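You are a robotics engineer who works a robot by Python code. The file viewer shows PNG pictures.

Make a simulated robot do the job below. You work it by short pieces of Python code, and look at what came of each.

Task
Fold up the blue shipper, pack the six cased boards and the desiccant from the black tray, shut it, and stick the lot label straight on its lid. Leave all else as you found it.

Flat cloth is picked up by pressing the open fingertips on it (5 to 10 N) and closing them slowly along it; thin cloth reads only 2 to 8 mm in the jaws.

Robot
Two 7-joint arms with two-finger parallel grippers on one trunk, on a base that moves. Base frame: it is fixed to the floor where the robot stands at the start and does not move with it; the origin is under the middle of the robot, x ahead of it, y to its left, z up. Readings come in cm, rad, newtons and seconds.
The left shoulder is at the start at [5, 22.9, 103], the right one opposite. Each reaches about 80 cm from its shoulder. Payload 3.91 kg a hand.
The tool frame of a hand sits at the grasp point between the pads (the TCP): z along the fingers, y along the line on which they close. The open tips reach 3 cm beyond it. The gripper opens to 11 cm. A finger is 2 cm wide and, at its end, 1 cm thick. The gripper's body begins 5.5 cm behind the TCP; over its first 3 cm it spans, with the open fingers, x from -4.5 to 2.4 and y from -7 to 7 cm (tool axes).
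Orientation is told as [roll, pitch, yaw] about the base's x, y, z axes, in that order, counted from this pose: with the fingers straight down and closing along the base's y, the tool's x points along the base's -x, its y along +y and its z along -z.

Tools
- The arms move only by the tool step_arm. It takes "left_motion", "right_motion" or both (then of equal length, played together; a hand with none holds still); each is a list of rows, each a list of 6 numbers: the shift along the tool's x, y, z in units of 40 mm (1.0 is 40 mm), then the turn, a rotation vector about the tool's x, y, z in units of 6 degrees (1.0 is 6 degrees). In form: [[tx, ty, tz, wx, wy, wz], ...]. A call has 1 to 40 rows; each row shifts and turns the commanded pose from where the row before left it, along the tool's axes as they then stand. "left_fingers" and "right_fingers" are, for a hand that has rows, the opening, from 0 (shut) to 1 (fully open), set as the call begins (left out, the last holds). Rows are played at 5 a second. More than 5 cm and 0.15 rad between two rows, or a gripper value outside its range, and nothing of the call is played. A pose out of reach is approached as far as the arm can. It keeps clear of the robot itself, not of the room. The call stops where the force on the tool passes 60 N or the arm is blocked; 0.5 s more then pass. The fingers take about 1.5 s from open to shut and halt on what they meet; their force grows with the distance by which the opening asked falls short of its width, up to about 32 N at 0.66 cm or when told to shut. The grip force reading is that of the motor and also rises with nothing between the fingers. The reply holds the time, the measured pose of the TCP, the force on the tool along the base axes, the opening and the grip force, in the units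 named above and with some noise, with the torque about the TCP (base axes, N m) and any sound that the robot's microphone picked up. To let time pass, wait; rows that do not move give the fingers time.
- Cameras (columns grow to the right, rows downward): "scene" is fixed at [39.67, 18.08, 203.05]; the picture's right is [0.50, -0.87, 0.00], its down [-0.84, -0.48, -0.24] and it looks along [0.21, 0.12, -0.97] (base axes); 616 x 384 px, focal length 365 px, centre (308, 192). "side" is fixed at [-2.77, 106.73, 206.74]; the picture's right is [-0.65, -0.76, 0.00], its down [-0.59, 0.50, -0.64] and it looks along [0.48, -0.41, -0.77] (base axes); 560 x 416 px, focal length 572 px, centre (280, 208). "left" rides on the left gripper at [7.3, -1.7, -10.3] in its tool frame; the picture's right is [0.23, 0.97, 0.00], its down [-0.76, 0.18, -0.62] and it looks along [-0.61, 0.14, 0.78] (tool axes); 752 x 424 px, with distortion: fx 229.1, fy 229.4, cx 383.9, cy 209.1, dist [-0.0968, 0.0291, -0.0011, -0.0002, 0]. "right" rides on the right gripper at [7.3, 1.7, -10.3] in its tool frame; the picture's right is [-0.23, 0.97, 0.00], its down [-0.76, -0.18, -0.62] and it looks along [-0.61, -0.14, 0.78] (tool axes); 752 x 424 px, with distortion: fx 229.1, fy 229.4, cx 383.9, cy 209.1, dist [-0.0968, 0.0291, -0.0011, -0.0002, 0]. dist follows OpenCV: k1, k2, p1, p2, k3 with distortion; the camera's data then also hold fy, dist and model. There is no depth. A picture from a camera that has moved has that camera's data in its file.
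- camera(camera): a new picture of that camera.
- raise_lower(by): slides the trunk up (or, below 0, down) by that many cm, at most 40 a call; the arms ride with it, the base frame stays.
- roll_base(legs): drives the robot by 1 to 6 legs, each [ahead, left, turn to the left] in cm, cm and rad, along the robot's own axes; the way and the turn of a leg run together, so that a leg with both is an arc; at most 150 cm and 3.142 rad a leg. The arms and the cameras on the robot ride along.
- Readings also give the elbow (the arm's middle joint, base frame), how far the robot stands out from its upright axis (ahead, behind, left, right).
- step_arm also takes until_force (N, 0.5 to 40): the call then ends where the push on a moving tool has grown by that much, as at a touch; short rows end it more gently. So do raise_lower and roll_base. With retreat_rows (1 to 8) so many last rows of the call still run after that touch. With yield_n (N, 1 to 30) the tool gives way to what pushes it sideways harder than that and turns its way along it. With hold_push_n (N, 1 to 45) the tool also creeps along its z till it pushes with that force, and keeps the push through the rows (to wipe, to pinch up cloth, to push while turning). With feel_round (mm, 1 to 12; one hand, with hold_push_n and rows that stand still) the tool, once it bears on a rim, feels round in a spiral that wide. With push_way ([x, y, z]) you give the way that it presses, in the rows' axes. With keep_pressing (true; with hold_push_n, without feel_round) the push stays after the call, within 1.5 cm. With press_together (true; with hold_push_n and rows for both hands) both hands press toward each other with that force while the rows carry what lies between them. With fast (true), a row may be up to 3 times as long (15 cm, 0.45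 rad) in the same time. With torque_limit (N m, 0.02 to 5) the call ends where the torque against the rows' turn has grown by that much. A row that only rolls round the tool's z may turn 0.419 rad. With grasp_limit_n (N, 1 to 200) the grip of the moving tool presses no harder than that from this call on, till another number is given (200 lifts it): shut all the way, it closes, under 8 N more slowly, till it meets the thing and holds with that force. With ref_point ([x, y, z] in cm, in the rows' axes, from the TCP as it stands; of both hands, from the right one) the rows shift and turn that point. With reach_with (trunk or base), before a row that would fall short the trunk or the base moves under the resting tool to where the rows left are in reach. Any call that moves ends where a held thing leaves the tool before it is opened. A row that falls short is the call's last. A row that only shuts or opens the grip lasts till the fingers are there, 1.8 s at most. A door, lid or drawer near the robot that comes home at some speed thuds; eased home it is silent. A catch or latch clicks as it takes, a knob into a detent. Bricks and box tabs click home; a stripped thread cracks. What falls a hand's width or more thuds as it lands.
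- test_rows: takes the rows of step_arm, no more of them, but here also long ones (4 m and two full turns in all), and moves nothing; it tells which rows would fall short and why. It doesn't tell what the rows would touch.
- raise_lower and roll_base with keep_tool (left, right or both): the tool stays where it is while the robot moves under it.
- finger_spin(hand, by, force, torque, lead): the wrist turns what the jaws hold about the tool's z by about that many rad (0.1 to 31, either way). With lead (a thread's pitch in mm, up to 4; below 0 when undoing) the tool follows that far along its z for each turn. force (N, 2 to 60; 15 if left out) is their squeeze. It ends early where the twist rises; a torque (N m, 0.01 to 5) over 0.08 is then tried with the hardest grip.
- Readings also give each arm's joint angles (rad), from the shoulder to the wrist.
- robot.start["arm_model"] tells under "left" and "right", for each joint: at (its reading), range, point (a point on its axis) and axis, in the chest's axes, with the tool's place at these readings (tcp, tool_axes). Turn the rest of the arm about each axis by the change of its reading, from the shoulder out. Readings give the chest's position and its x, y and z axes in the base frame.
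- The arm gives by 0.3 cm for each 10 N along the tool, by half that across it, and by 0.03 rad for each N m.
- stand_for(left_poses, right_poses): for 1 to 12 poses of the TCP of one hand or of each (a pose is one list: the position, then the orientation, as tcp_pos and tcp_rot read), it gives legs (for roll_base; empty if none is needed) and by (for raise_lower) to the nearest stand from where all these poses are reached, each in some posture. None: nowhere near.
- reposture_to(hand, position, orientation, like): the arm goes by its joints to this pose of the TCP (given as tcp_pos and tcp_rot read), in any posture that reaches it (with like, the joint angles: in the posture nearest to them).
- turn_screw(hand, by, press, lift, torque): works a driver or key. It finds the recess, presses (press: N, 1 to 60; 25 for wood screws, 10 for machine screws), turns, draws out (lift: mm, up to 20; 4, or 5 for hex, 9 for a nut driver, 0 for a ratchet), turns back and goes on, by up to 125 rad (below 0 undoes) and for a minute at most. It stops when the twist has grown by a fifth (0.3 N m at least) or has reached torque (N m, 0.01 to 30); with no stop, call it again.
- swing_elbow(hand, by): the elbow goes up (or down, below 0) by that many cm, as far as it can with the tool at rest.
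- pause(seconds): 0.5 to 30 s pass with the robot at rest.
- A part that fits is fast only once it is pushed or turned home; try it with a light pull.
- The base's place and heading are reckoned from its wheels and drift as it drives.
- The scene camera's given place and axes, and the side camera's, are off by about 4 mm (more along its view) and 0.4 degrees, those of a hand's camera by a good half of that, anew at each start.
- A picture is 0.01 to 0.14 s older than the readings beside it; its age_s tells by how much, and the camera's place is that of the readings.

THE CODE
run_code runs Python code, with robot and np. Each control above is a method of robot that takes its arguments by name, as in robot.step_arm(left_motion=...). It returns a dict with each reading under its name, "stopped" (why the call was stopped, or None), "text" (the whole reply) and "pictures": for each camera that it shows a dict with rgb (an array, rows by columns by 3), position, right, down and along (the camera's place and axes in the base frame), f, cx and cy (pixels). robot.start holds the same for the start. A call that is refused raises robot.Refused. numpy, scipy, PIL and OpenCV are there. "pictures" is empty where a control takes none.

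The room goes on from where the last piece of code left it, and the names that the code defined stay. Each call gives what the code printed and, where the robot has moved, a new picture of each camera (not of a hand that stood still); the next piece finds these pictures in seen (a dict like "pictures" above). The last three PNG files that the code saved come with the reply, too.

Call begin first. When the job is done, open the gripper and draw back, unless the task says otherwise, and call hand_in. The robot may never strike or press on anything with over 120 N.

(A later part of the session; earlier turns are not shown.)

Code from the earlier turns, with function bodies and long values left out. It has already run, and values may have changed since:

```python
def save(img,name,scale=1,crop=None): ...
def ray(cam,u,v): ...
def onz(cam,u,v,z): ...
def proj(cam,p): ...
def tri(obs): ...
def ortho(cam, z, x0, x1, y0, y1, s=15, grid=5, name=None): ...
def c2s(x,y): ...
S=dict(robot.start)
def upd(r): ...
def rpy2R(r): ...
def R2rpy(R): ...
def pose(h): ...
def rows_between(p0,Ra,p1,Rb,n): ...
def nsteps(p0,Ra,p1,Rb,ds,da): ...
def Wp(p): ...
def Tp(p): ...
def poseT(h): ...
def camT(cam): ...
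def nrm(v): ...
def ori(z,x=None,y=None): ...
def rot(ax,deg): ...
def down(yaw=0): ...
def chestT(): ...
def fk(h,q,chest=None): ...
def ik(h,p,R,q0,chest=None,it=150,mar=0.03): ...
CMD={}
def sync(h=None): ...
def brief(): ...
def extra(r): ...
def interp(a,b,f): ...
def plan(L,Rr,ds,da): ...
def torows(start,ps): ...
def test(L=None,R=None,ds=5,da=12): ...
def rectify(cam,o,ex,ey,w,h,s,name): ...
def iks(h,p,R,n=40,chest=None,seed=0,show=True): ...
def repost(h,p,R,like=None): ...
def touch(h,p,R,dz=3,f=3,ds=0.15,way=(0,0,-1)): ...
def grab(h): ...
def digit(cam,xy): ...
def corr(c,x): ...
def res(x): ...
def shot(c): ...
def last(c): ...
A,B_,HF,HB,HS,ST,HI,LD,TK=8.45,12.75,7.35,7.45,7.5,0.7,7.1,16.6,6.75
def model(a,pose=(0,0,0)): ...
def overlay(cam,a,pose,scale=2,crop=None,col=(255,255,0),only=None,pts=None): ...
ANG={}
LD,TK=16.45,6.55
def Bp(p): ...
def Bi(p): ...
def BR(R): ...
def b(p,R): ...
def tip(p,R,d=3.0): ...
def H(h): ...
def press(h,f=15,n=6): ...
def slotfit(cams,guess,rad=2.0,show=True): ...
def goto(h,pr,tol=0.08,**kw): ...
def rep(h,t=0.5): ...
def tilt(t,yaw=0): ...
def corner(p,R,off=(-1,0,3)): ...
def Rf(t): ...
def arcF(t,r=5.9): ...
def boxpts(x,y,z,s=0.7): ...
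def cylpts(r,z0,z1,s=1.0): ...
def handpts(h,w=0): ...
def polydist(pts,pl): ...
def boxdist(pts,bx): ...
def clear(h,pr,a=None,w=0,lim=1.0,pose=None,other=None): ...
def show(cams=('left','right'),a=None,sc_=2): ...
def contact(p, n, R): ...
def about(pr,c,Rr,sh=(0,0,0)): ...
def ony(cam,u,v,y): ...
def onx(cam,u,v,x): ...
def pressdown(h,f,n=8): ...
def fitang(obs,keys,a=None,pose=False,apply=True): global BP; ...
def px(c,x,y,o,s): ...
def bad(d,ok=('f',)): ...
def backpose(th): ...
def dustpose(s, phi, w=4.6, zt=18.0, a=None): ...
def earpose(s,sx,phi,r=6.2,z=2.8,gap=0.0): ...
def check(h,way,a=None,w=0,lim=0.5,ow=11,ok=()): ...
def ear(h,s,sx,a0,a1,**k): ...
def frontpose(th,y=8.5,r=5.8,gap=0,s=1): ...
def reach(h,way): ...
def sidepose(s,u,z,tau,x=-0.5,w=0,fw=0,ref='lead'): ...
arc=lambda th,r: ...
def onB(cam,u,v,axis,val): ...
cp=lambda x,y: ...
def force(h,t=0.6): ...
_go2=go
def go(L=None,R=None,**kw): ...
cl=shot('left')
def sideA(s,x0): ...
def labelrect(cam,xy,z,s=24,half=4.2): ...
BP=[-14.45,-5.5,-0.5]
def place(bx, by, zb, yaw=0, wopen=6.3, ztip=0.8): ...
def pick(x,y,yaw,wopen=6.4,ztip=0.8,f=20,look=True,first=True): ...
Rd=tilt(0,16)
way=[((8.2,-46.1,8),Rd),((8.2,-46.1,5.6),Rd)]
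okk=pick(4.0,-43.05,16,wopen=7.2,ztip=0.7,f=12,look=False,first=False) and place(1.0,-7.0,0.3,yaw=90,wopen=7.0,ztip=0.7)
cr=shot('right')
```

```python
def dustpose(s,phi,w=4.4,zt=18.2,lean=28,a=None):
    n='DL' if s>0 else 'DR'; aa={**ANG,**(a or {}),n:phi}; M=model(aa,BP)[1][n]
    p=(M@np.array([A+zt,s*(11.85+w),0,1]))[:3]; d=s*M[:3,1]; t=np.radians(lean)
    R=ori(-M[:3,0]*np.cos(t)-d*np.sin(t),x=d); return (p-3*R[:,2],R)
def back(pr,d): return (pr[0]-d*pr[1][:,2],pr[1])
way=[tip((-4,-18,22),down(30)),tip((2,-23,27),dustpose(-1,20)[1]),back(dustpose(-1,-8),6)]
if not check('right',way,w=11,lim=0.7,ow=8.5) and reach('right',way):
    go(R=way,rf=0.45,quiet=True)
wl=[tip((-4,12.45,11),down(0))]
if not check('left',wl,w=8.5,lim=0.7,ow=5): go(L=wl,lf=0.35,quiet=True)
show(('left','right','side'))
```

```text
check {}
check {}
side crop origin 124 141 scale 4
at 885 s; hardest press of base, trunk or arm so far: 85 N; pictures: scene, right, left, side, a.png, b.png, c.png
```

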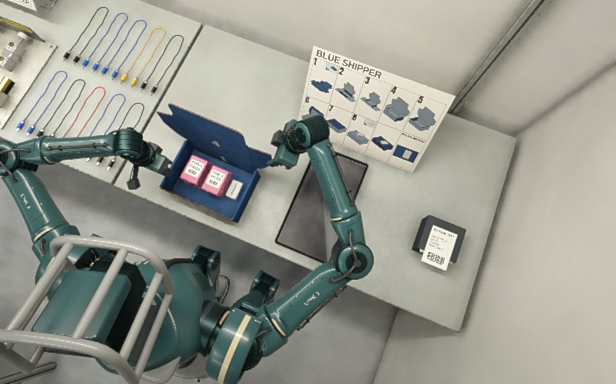

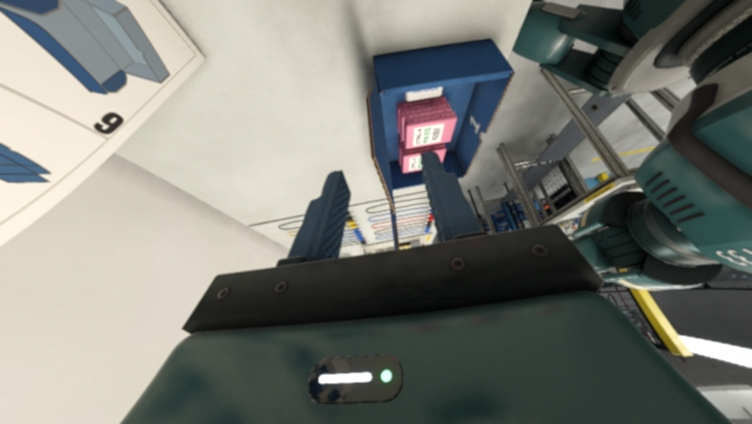

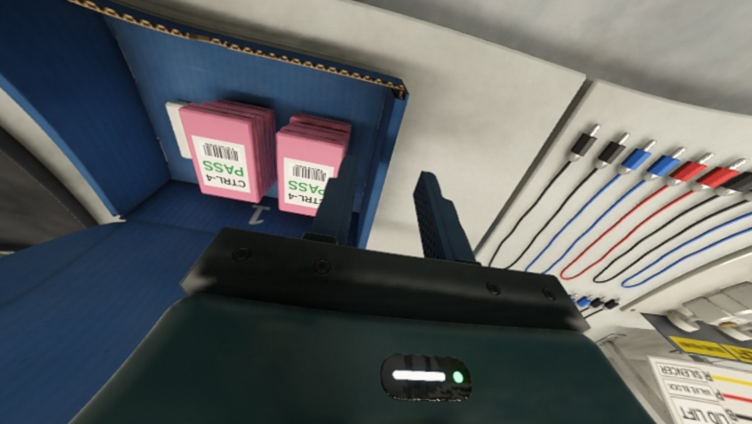

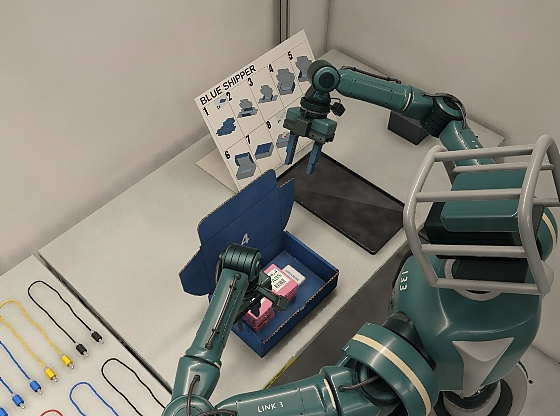

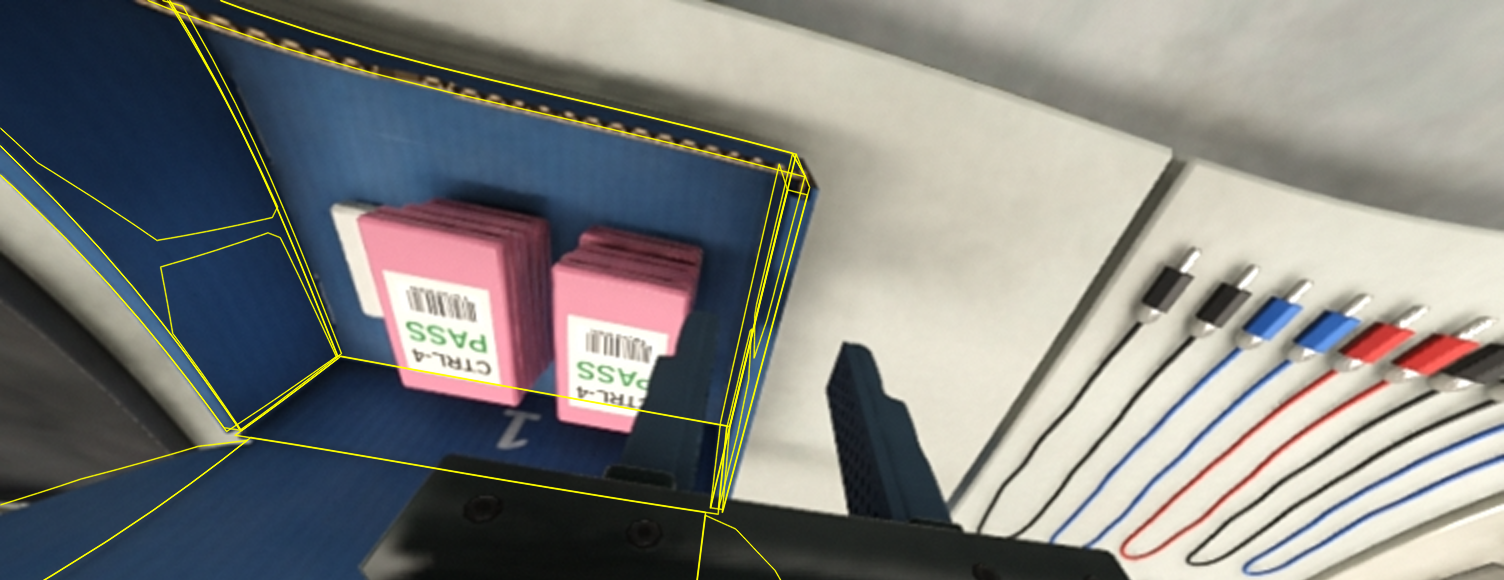

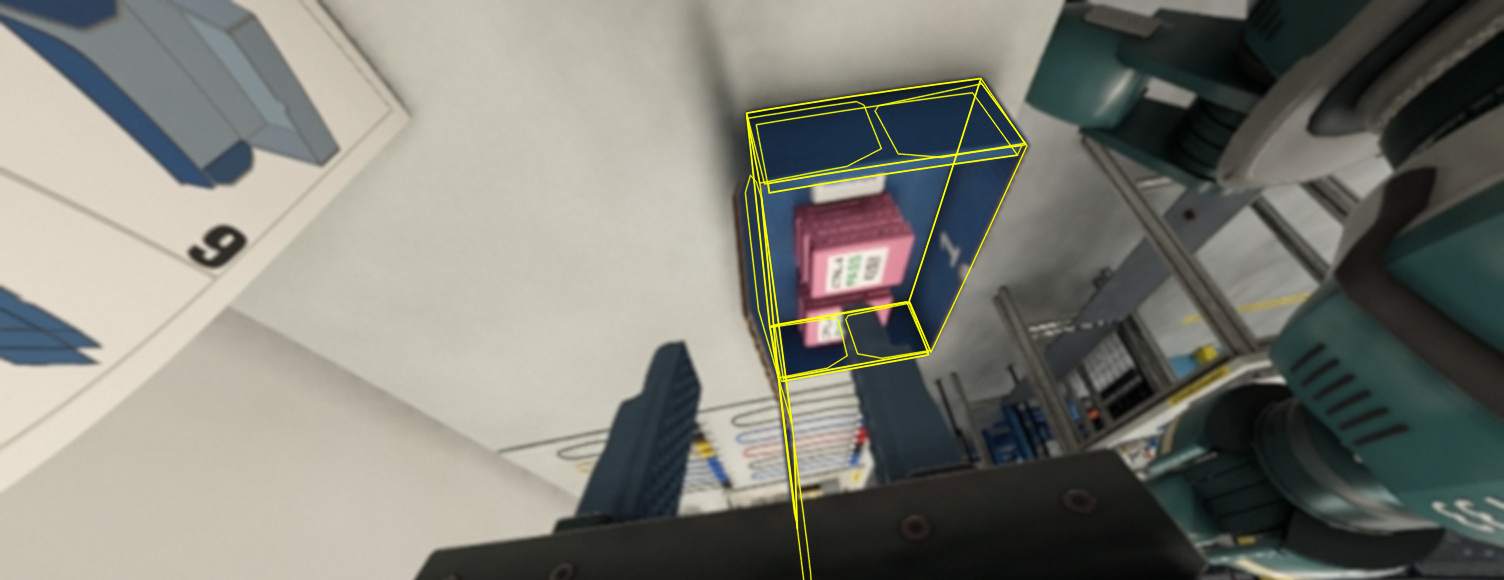

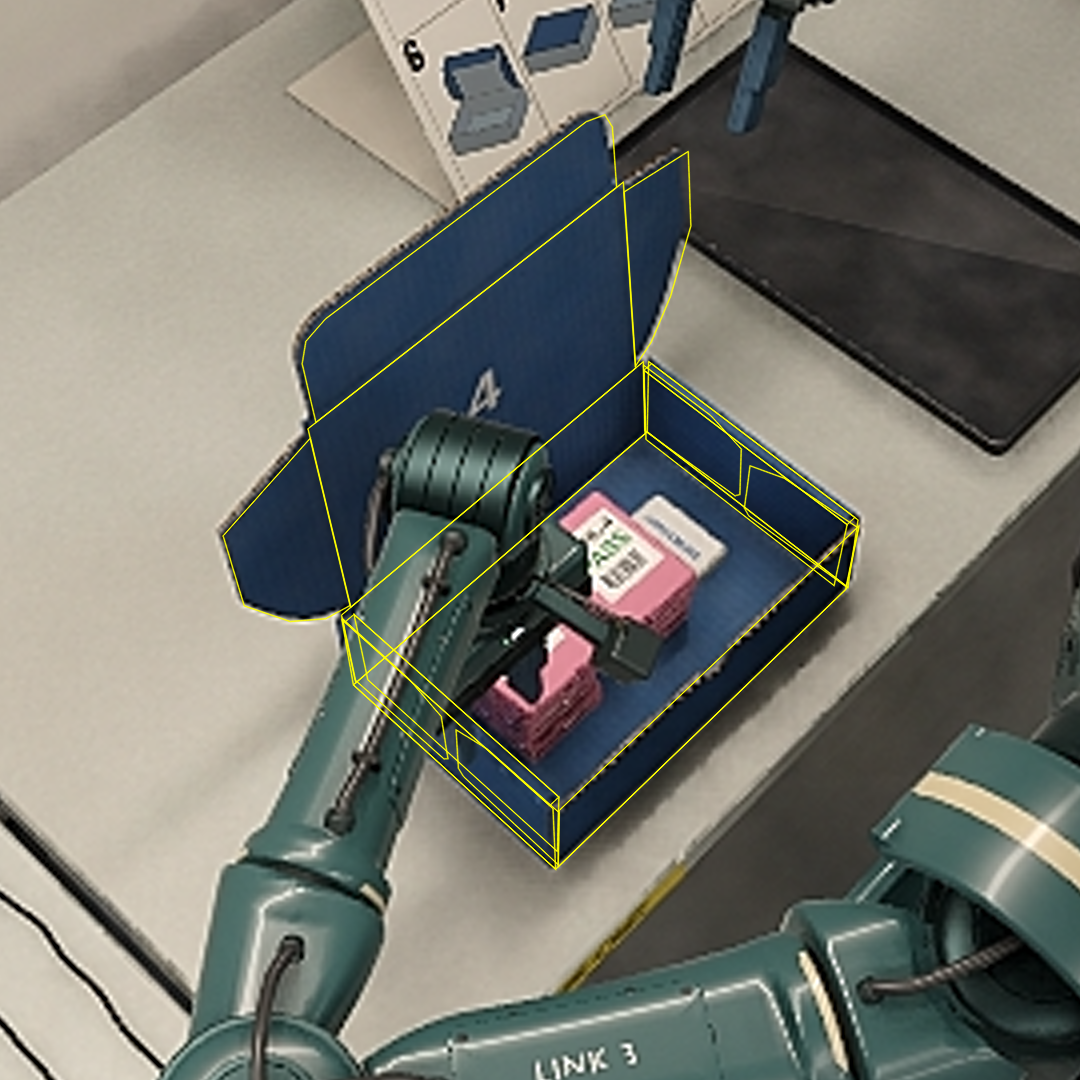

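```python
ANG['DR']=-11
goto('left',[tip((-5,12.55,9.5),down(0))],lf=0.27)
r=go(L=tip((-5,12.55,4.5),down(0)),ds=0.8,quiet=True,until_force=5)
go(L=CMD['left'],lf=0,hold=4,quiet=True,grasp_limit_n=200); print(S['left_grip_width'],S['left_ft_force'])
for phi in(-11,30,70,100,120,134): print(phi,bad(clear('right',dustpose(-1,phi),{'DR':phi},w=0.3,lim=0.5,other=(CMD['left'],1))))
okk=reach('right',[dustpose(-1,p) for p in(-11,30,70,100,120,134)]); print(okk)
def folddust(h,s,p0,p1,rest):
    r=go(**{H(h):dustpose(s,p0)},ds=1,quiet=True,until_force=4)
    if r['stopped']: return False
    go(**{H(h):CMD[h],h[0]+'f':0},hold=4,quiet=True,grasp_limit_n=200); print(S[h+'_grip_width'])
    for a0,a1 in((p0,40),(40,90),(90,115),(115,p1)):
        r=go(**{H(h):[dustpose(s,p) for p in np.linspace(a0,a1,6)[1:]]},ds=0.8,da=4,quiet=True); F=force(h,0.6); print(a1,np.round(F,1),S[h+'_moment'],S[h+'_grip_width'])
        if r['stopped'] or r['short'] or np.linalg.norm(F)>14: return False
    go(**{H(h):[dustpose(s,p) for p in np.linspace(p1,rest,5)[1:]]},ds=0.8,da=4,quiet=True)
    go(**{H(h):CMD[h],h[0]+'f':0.4},hold=4,quiet=True); ANG['DL' if s>0 else 'DR']=rest
    return True
if okk and folddust('right',-1,-11,134,92):
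    go(R=back(dustpose(-1,92),6),ds=1.2,quiet=True)
show(('right',))
```

```text
0.88 [-0.1, 1.4, -0.1]
-11 {}
30 {}
70 {}
100 {}
120 {}
134 {'body/T': -0.0, 'hands': 2.4}
True
0.22
40 [-0.6 -0.5 -1.5] [0.05, 0.06, 0.1] 0.22
90 [ 2.  -1.3  3.1] [0.07, -0.25, 0.07] 0.22
115 [ 0.9 -1.7  2.6] [0.0, -0.16, 0.06] 0.22
134 [-0.1 -0.5  5.5] [0.0, -0.18, 0.06] 0.22
at 916 s; hardest press of base, trunk or arm so far: 85 N; pictures: scene, right, left, side, a.png
```

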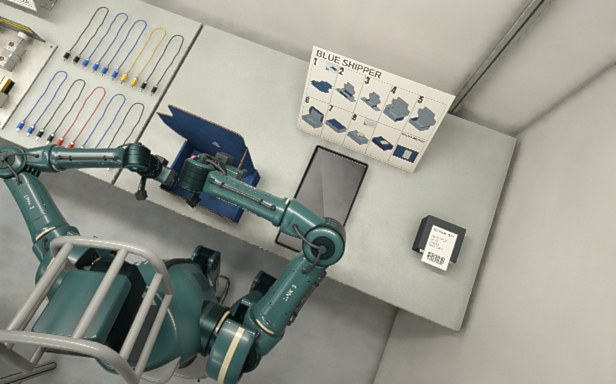

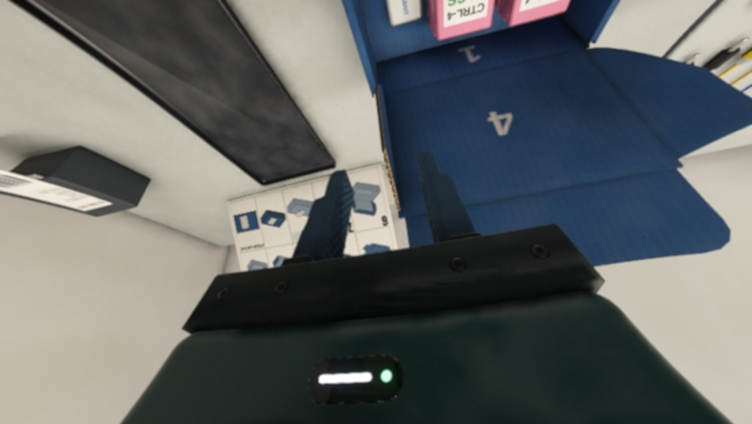

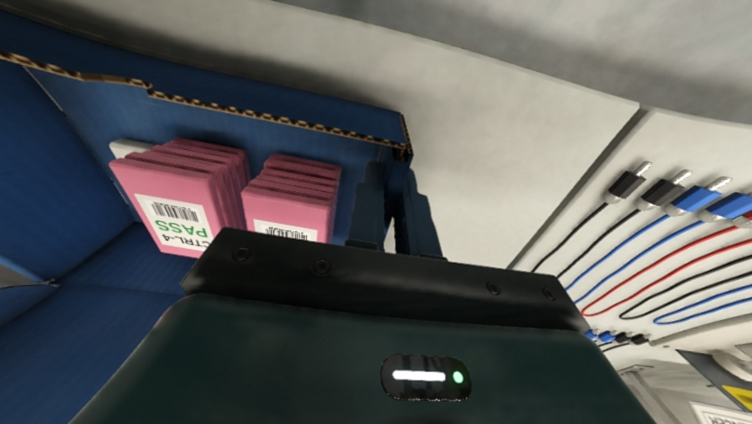

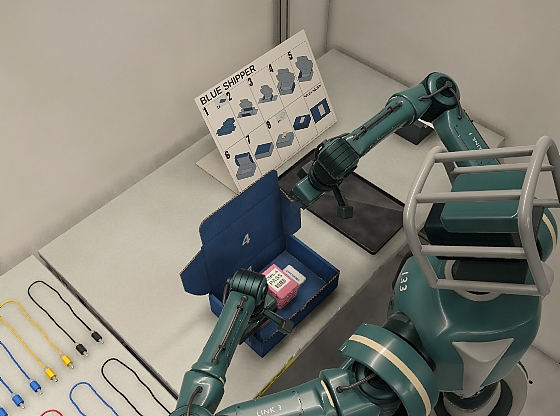

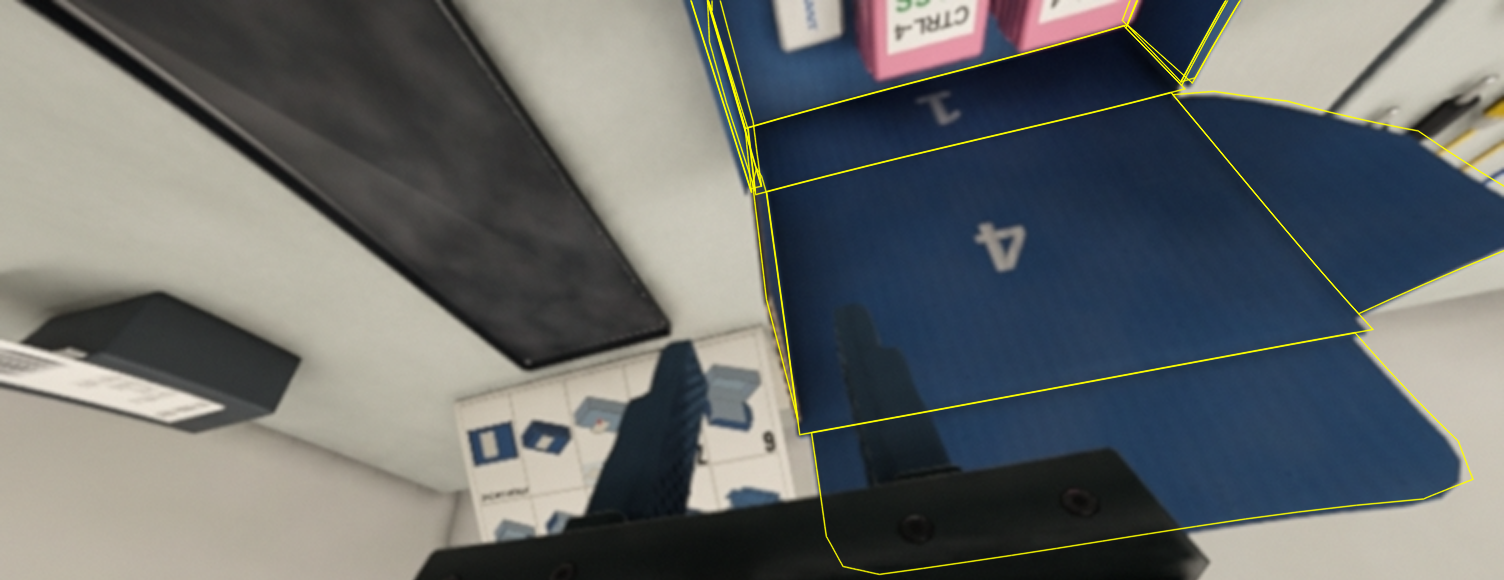

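```python
import inspect
ANG.setdefault('T',0); ANG.setdefault('DL',0)
show(('left','right','side')); brief()
print(A,B_,HB,HF,LD,TK,HS,ST,HI)
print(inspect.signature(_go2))
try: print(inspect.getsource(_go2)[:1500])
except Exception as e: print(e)
```

```text
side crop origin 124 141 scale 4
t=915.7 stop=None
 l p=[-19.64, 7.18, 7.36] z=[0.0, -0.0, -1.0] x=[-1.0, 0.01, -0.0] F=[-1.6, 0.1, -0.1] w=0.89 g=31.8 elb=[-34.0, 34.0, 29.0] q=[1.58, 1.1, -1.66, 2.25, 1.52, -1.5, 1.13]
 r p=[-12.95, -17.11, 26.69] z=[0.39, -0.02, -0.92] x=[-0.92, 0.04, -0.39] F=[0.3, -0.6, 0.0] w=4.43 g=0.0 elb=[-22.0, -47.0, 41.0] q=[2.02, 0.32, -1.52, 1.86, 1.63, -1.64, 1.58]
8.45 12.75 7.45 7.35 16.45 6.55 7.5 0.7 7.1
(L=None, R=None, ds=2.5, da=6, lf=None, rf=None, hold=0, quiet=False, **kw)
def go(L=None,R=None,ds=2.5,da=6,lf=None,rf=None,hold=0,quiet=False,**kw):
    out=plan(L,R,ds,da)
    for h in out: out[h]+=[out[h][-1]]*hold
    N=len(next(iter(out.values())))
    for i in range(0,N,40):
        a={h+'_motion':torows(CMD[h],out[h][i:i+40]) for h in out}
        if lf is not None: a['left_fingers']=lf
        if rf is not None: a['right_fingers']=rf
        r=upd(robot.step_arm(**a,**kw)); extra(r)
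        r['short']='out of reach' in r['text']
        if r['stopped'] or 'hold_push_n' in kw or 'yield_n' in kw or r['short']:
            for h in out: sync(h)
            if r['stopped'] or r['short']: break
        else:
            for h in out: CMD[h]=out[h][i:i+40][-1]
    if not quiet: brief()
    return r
at 916 s; hardest press of base, trunk or arm so far: 85 N; pictures: a.png, b.png, c.png
```

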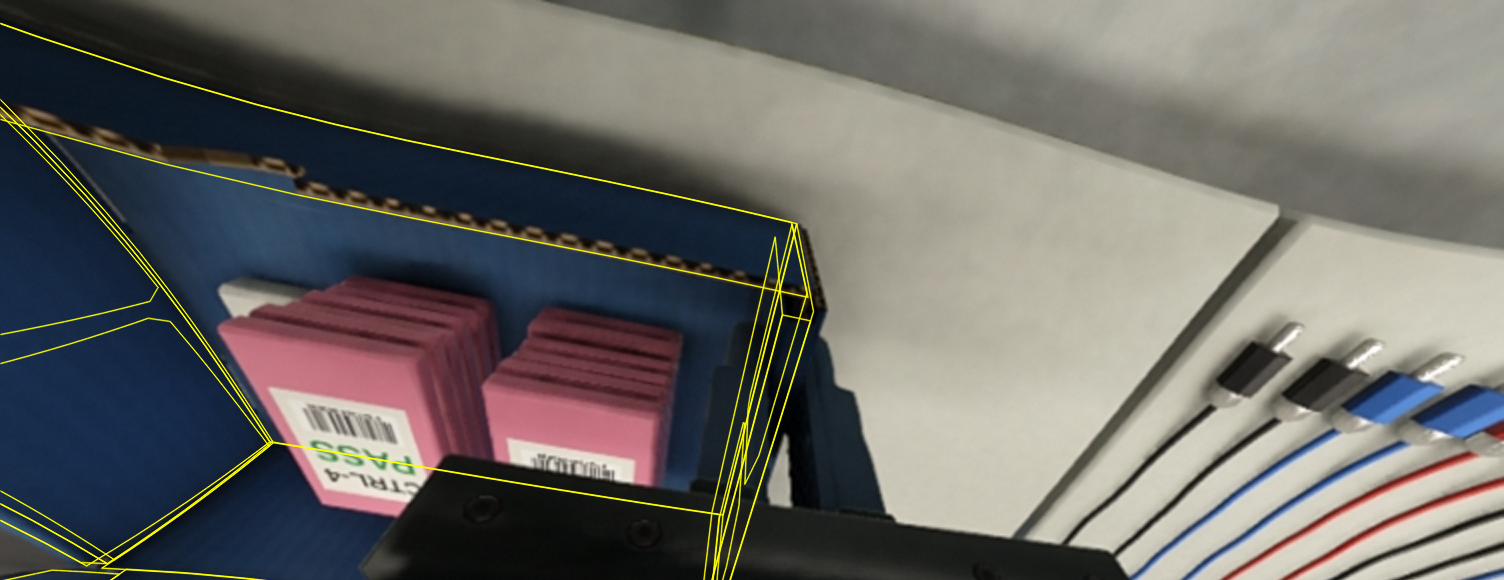

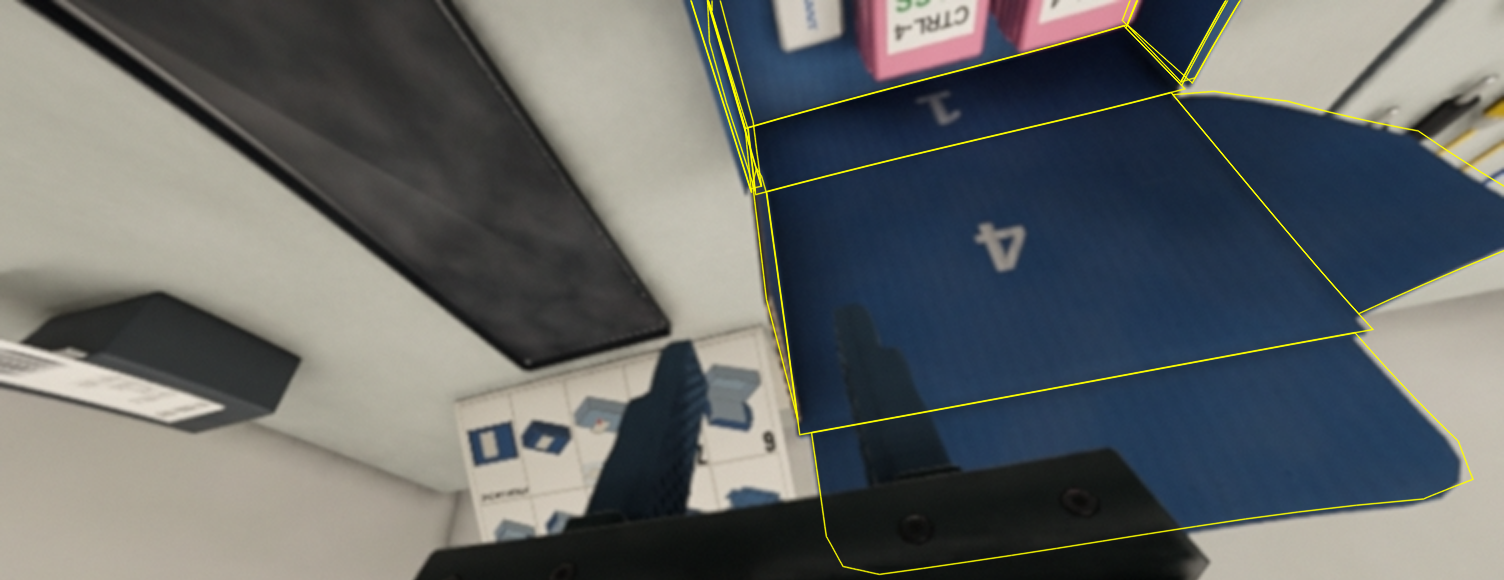

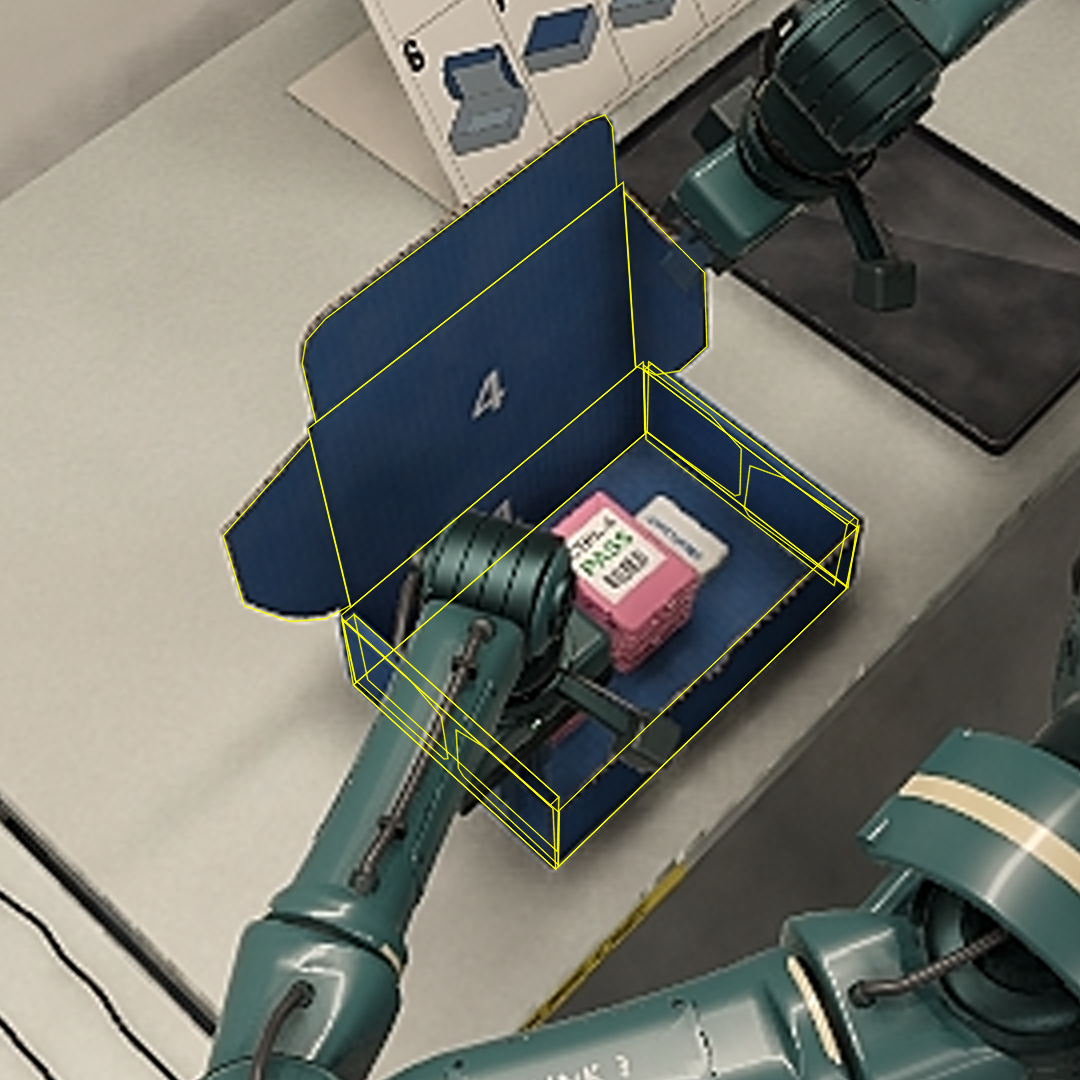

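```python
pr=tip((-5,-12.45,4.8),down(0))
wayR=[tip((-5,-12.45,16),down(0)),pr]
check('right',wayR,w=2.8); print(reach('right',wayR))
wayL=[tip((-5,12.55,13),down(0)),tip((-5,17,22),down(-40)),back(dustpose(1,0),6),dustpose(1,0)]
check('left',wayL,w=3.0); print(reach('left',wayL))
print([ (np.round(dustpose(1,p)[0],1),np.round(dustpose(1,p)[1][:,2],2),np.round(dustpose(1,p)[1][:,0],2)) for p in (0,90,134)])
print(reach('left',wayL+[dustpose(1,p) for p in (30,60,90,115,134)]))
for p in (90,115,134): print(p,clear('left',dustpose(1,p),{'DL':p},0.3,0.5,other=(pr,1)))
save(cl['rgb'],'a.png',4,(0,20,250,150))
```

```text
check {}
True
check {}
True
[(array([-4.7, 12.1, 21. ]), array([-0.07, -0.47, -0.88]), array([-0.03,  0.88, -0.47])), (array([-10.5,   6.3,  21.4]), array([ 0.41, -0.  , -0.91]), array([-0.91,  0.01, -0.41])), (array([-8.9,  2.3, 21.3]), array([ 0.28,  0.32, -0.9 ]), array([-0.67, -0.61, -0.42]))]
True
90 {'f+/DL': -0.0, 'f-/DL': -0.0}
115 {'f+/DL': -0.0, 'f-/DL': -0.0}
134 {'f+/DL': -0.0, 'f-/DL': -0.0, 'body/T': -0.0, 'hands': 2.2}
at 916 s; hardest press of base, trunk or arm so far: 85 N; pictures: scene, side, a.png
```

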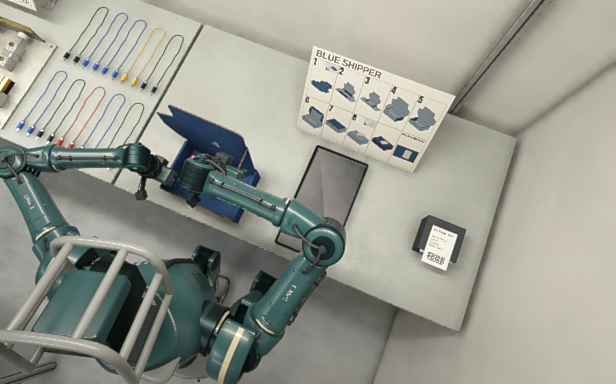

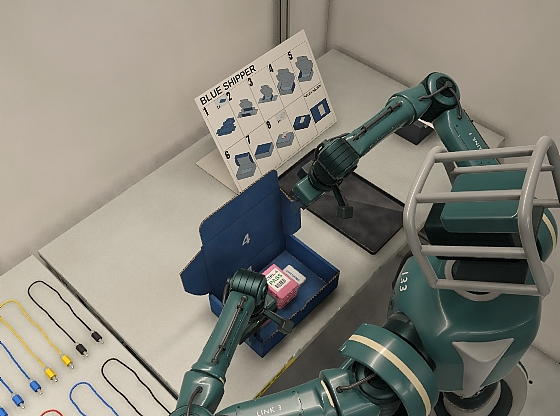

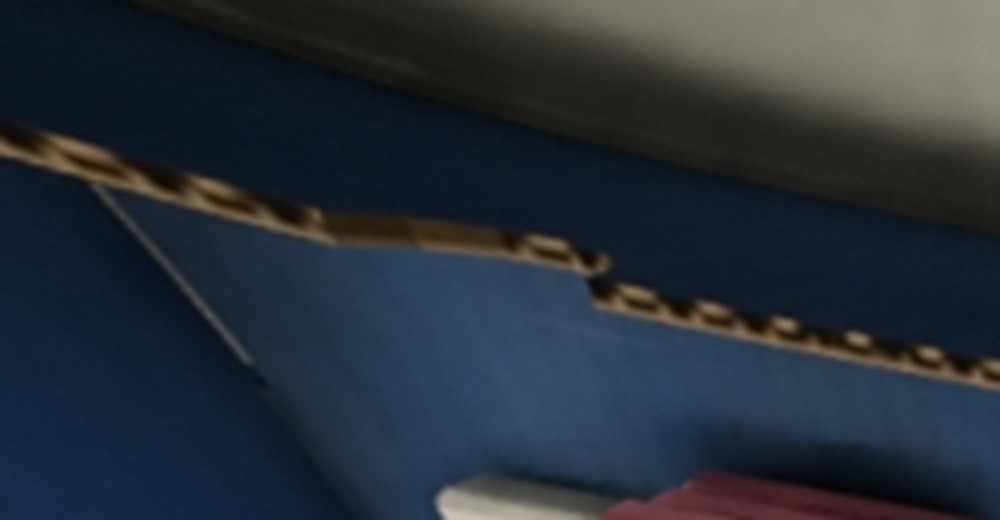

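```python
prR=tip((-4.5,-12.45,5.0),tilt(15))
wayR=[back(prR,11),back(prR,4)]
check('right',wayR+[prR],w=2.8)
print(clear('left',dustpose(1,134),{'DL':134},0.3,0.5,other=(prR,1)))
if reach('right',wayR+[prR]):
    go(R=wayR,rf=0.27,quiet=True)
    r=go(R=prR,ds=1,until_force=3,quiet=True); print(r['stopped']); rep('right')
    go(L=CMD['left'],lf=0.27,hold=4,quiet=True)
    go(R=CMD['right'],rf=0,hold=5,quiet=True); rep('right'); print(S['right_grip_width'])
    go(L=wayL[:3],lf=0.27,quiet=True)
    go(L=CMD['left'],lf=0.45,hold=2)
    show(('left','side'))
```

```text
check {}
{'f+/DL': -0.0, 'f-/DL': -0.0, 'body/T': -0.0}
None
  tip [ -4.5  -12.38   5.02] F [-0.3 -0.6 -0.5]
  tip [ -4.49 -12.4    5.02] F [-0.4 -0.6  0.1]
0.92
t=929.9 stop=None
 l p=[-4.19, 14.76, 26.31] z=[-0.07, -0.47, -0.88] x=[-0.02, 0.88, -0.47] F=[0.0, 0.1, -0.5] w=4.99 g=0.1 elb=[-29.0, 31.0, 32.0] q=[1.72, 0.93, -1.3, 1.25, 2.04, -1.83, -1.08]
 r p=[-19.81, -17.88, 7.92] z=[0.26, -0.0, -0.97] x=[-0.97, 0.0, -0.26] F=[0.5, -0.6, -0.6] w=0.91 g=32.6 elb=[-20.0, -47.0, 33.0] q=[1.75, 0.32, -1.79, 2.15, 1.37, -1.41, 1.86]
side crop origin 124 141 scale 4
at 930 s; hardest press of base, trunk or arm so far: 85 N; pictures: scene, right, left, side, a.png, b.png
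```

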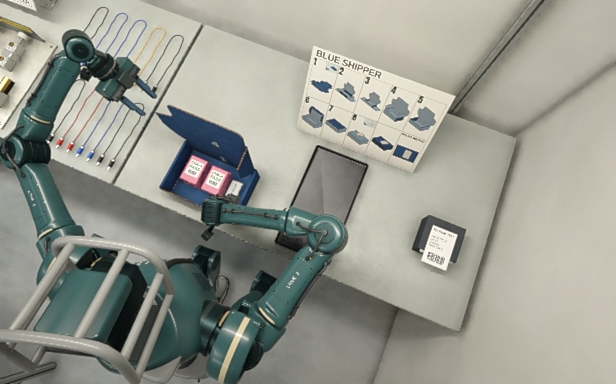

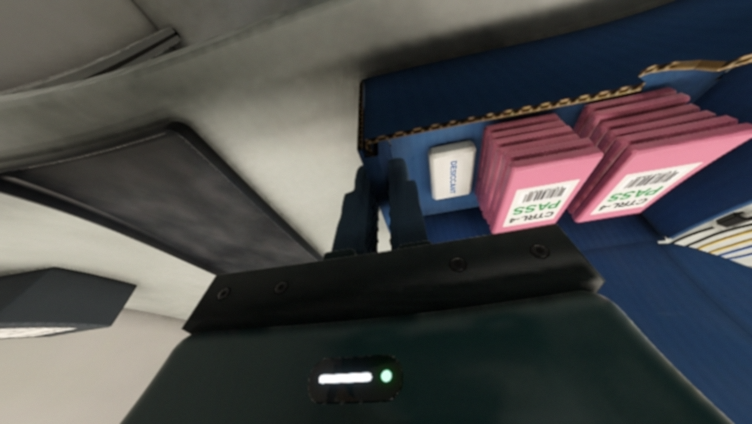

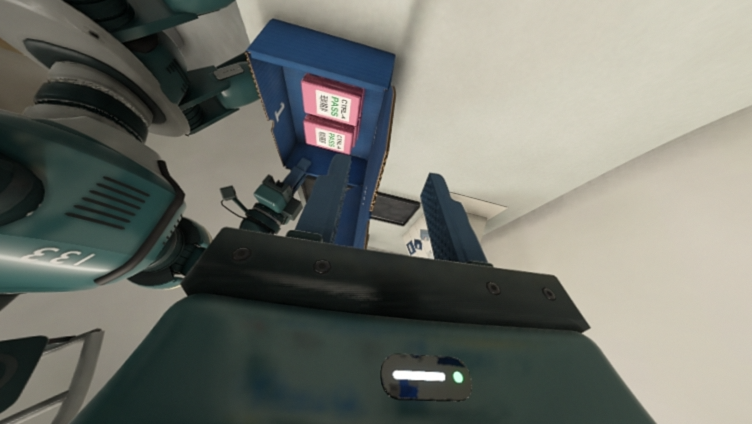

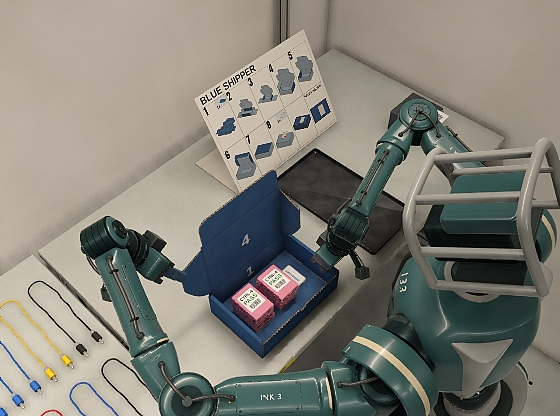

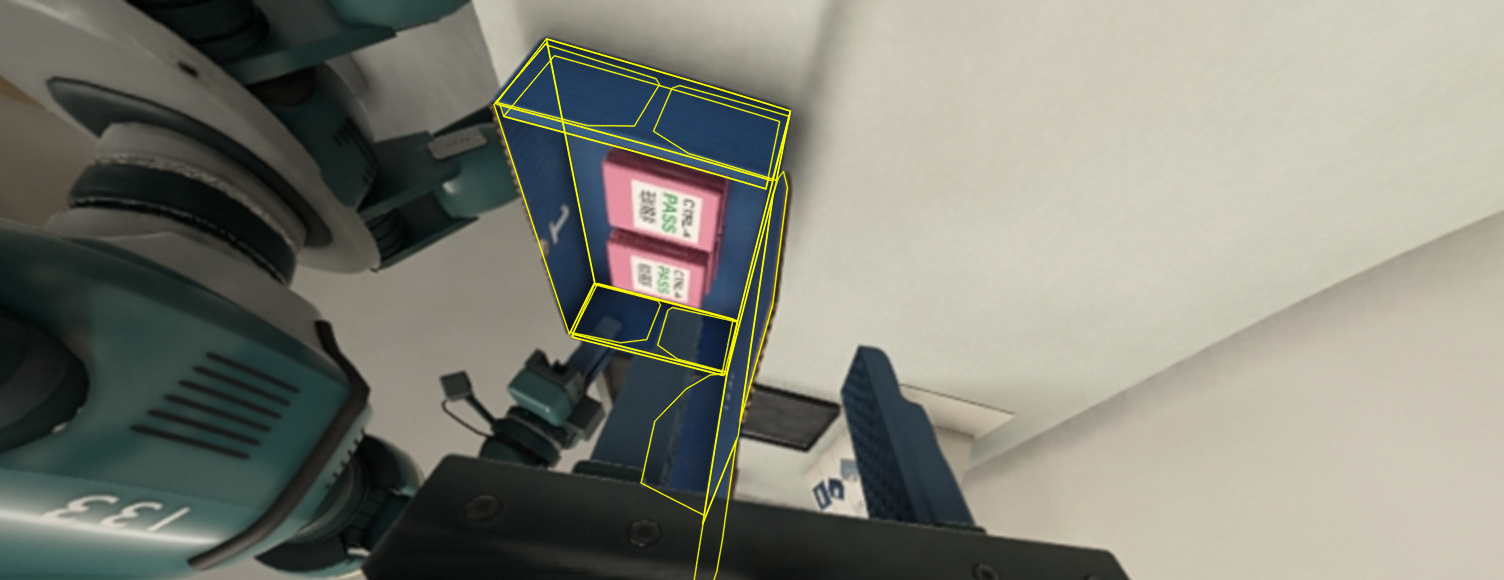

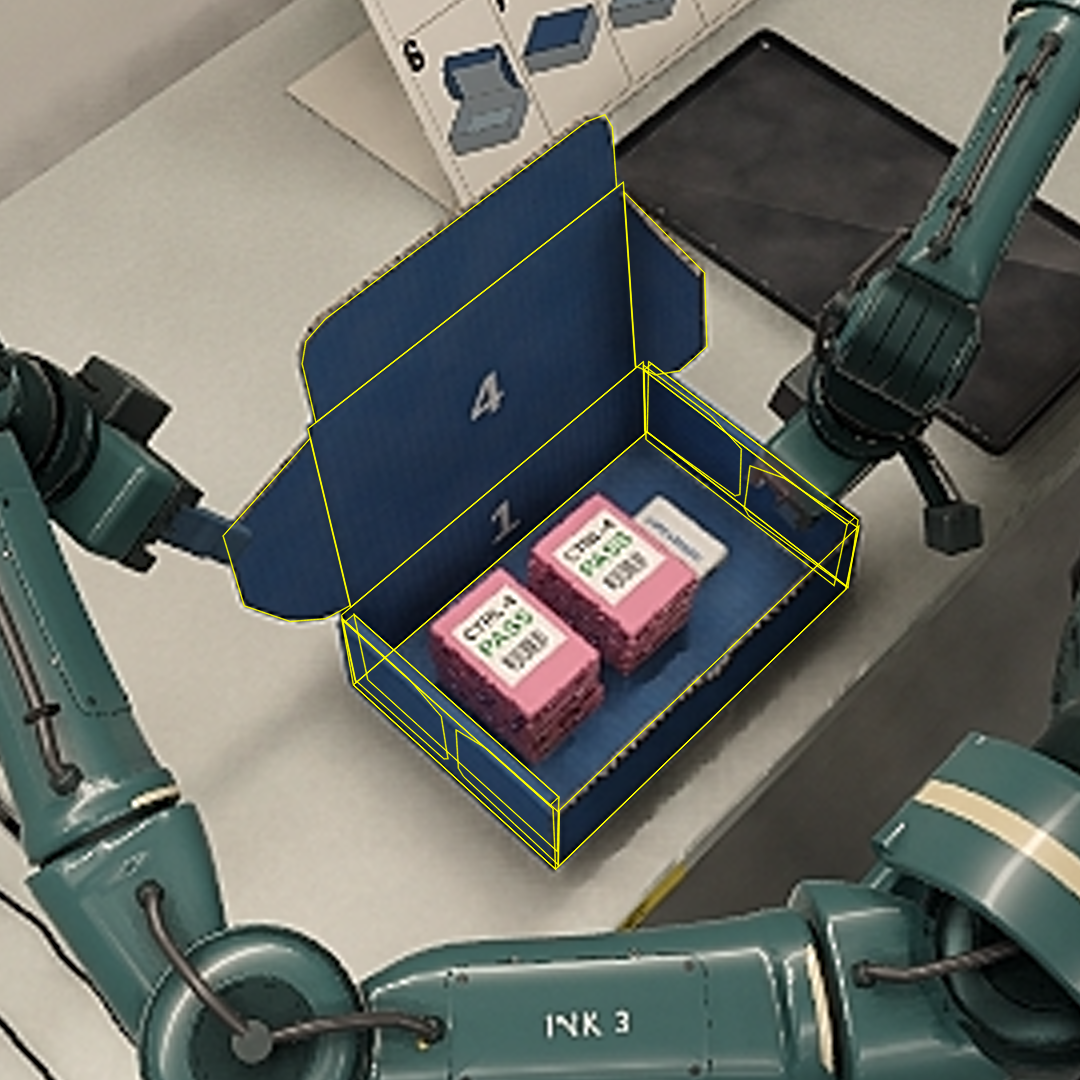

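```python
ok=folddust('left',1,0,134,92); print(ok)
if ok:
    go(L=back(dustpose(1,92),6),quiet=True)
show(('left','side','right'))
```

```text
0.19
40 [-0.8 -3.8  4.2] [-0.06, 0.01, -0.29] 0.21
90 [-0.3 -0.9  4.4] [-0.05, -0.23, -0.16] 0.21
115 [0.3 1.  5.3] [0.09, -0.08, -0.07] 0.2
134 [0.1 0.8 3.3] [0.06, -0.02, -0.04] 0.2
True
side crop origin 124 141 scale 4
at 953 s; hardest press of base, trunk or arm so far: 85 N; pictures: scene, left, side, a.png, b.png, c.png
```

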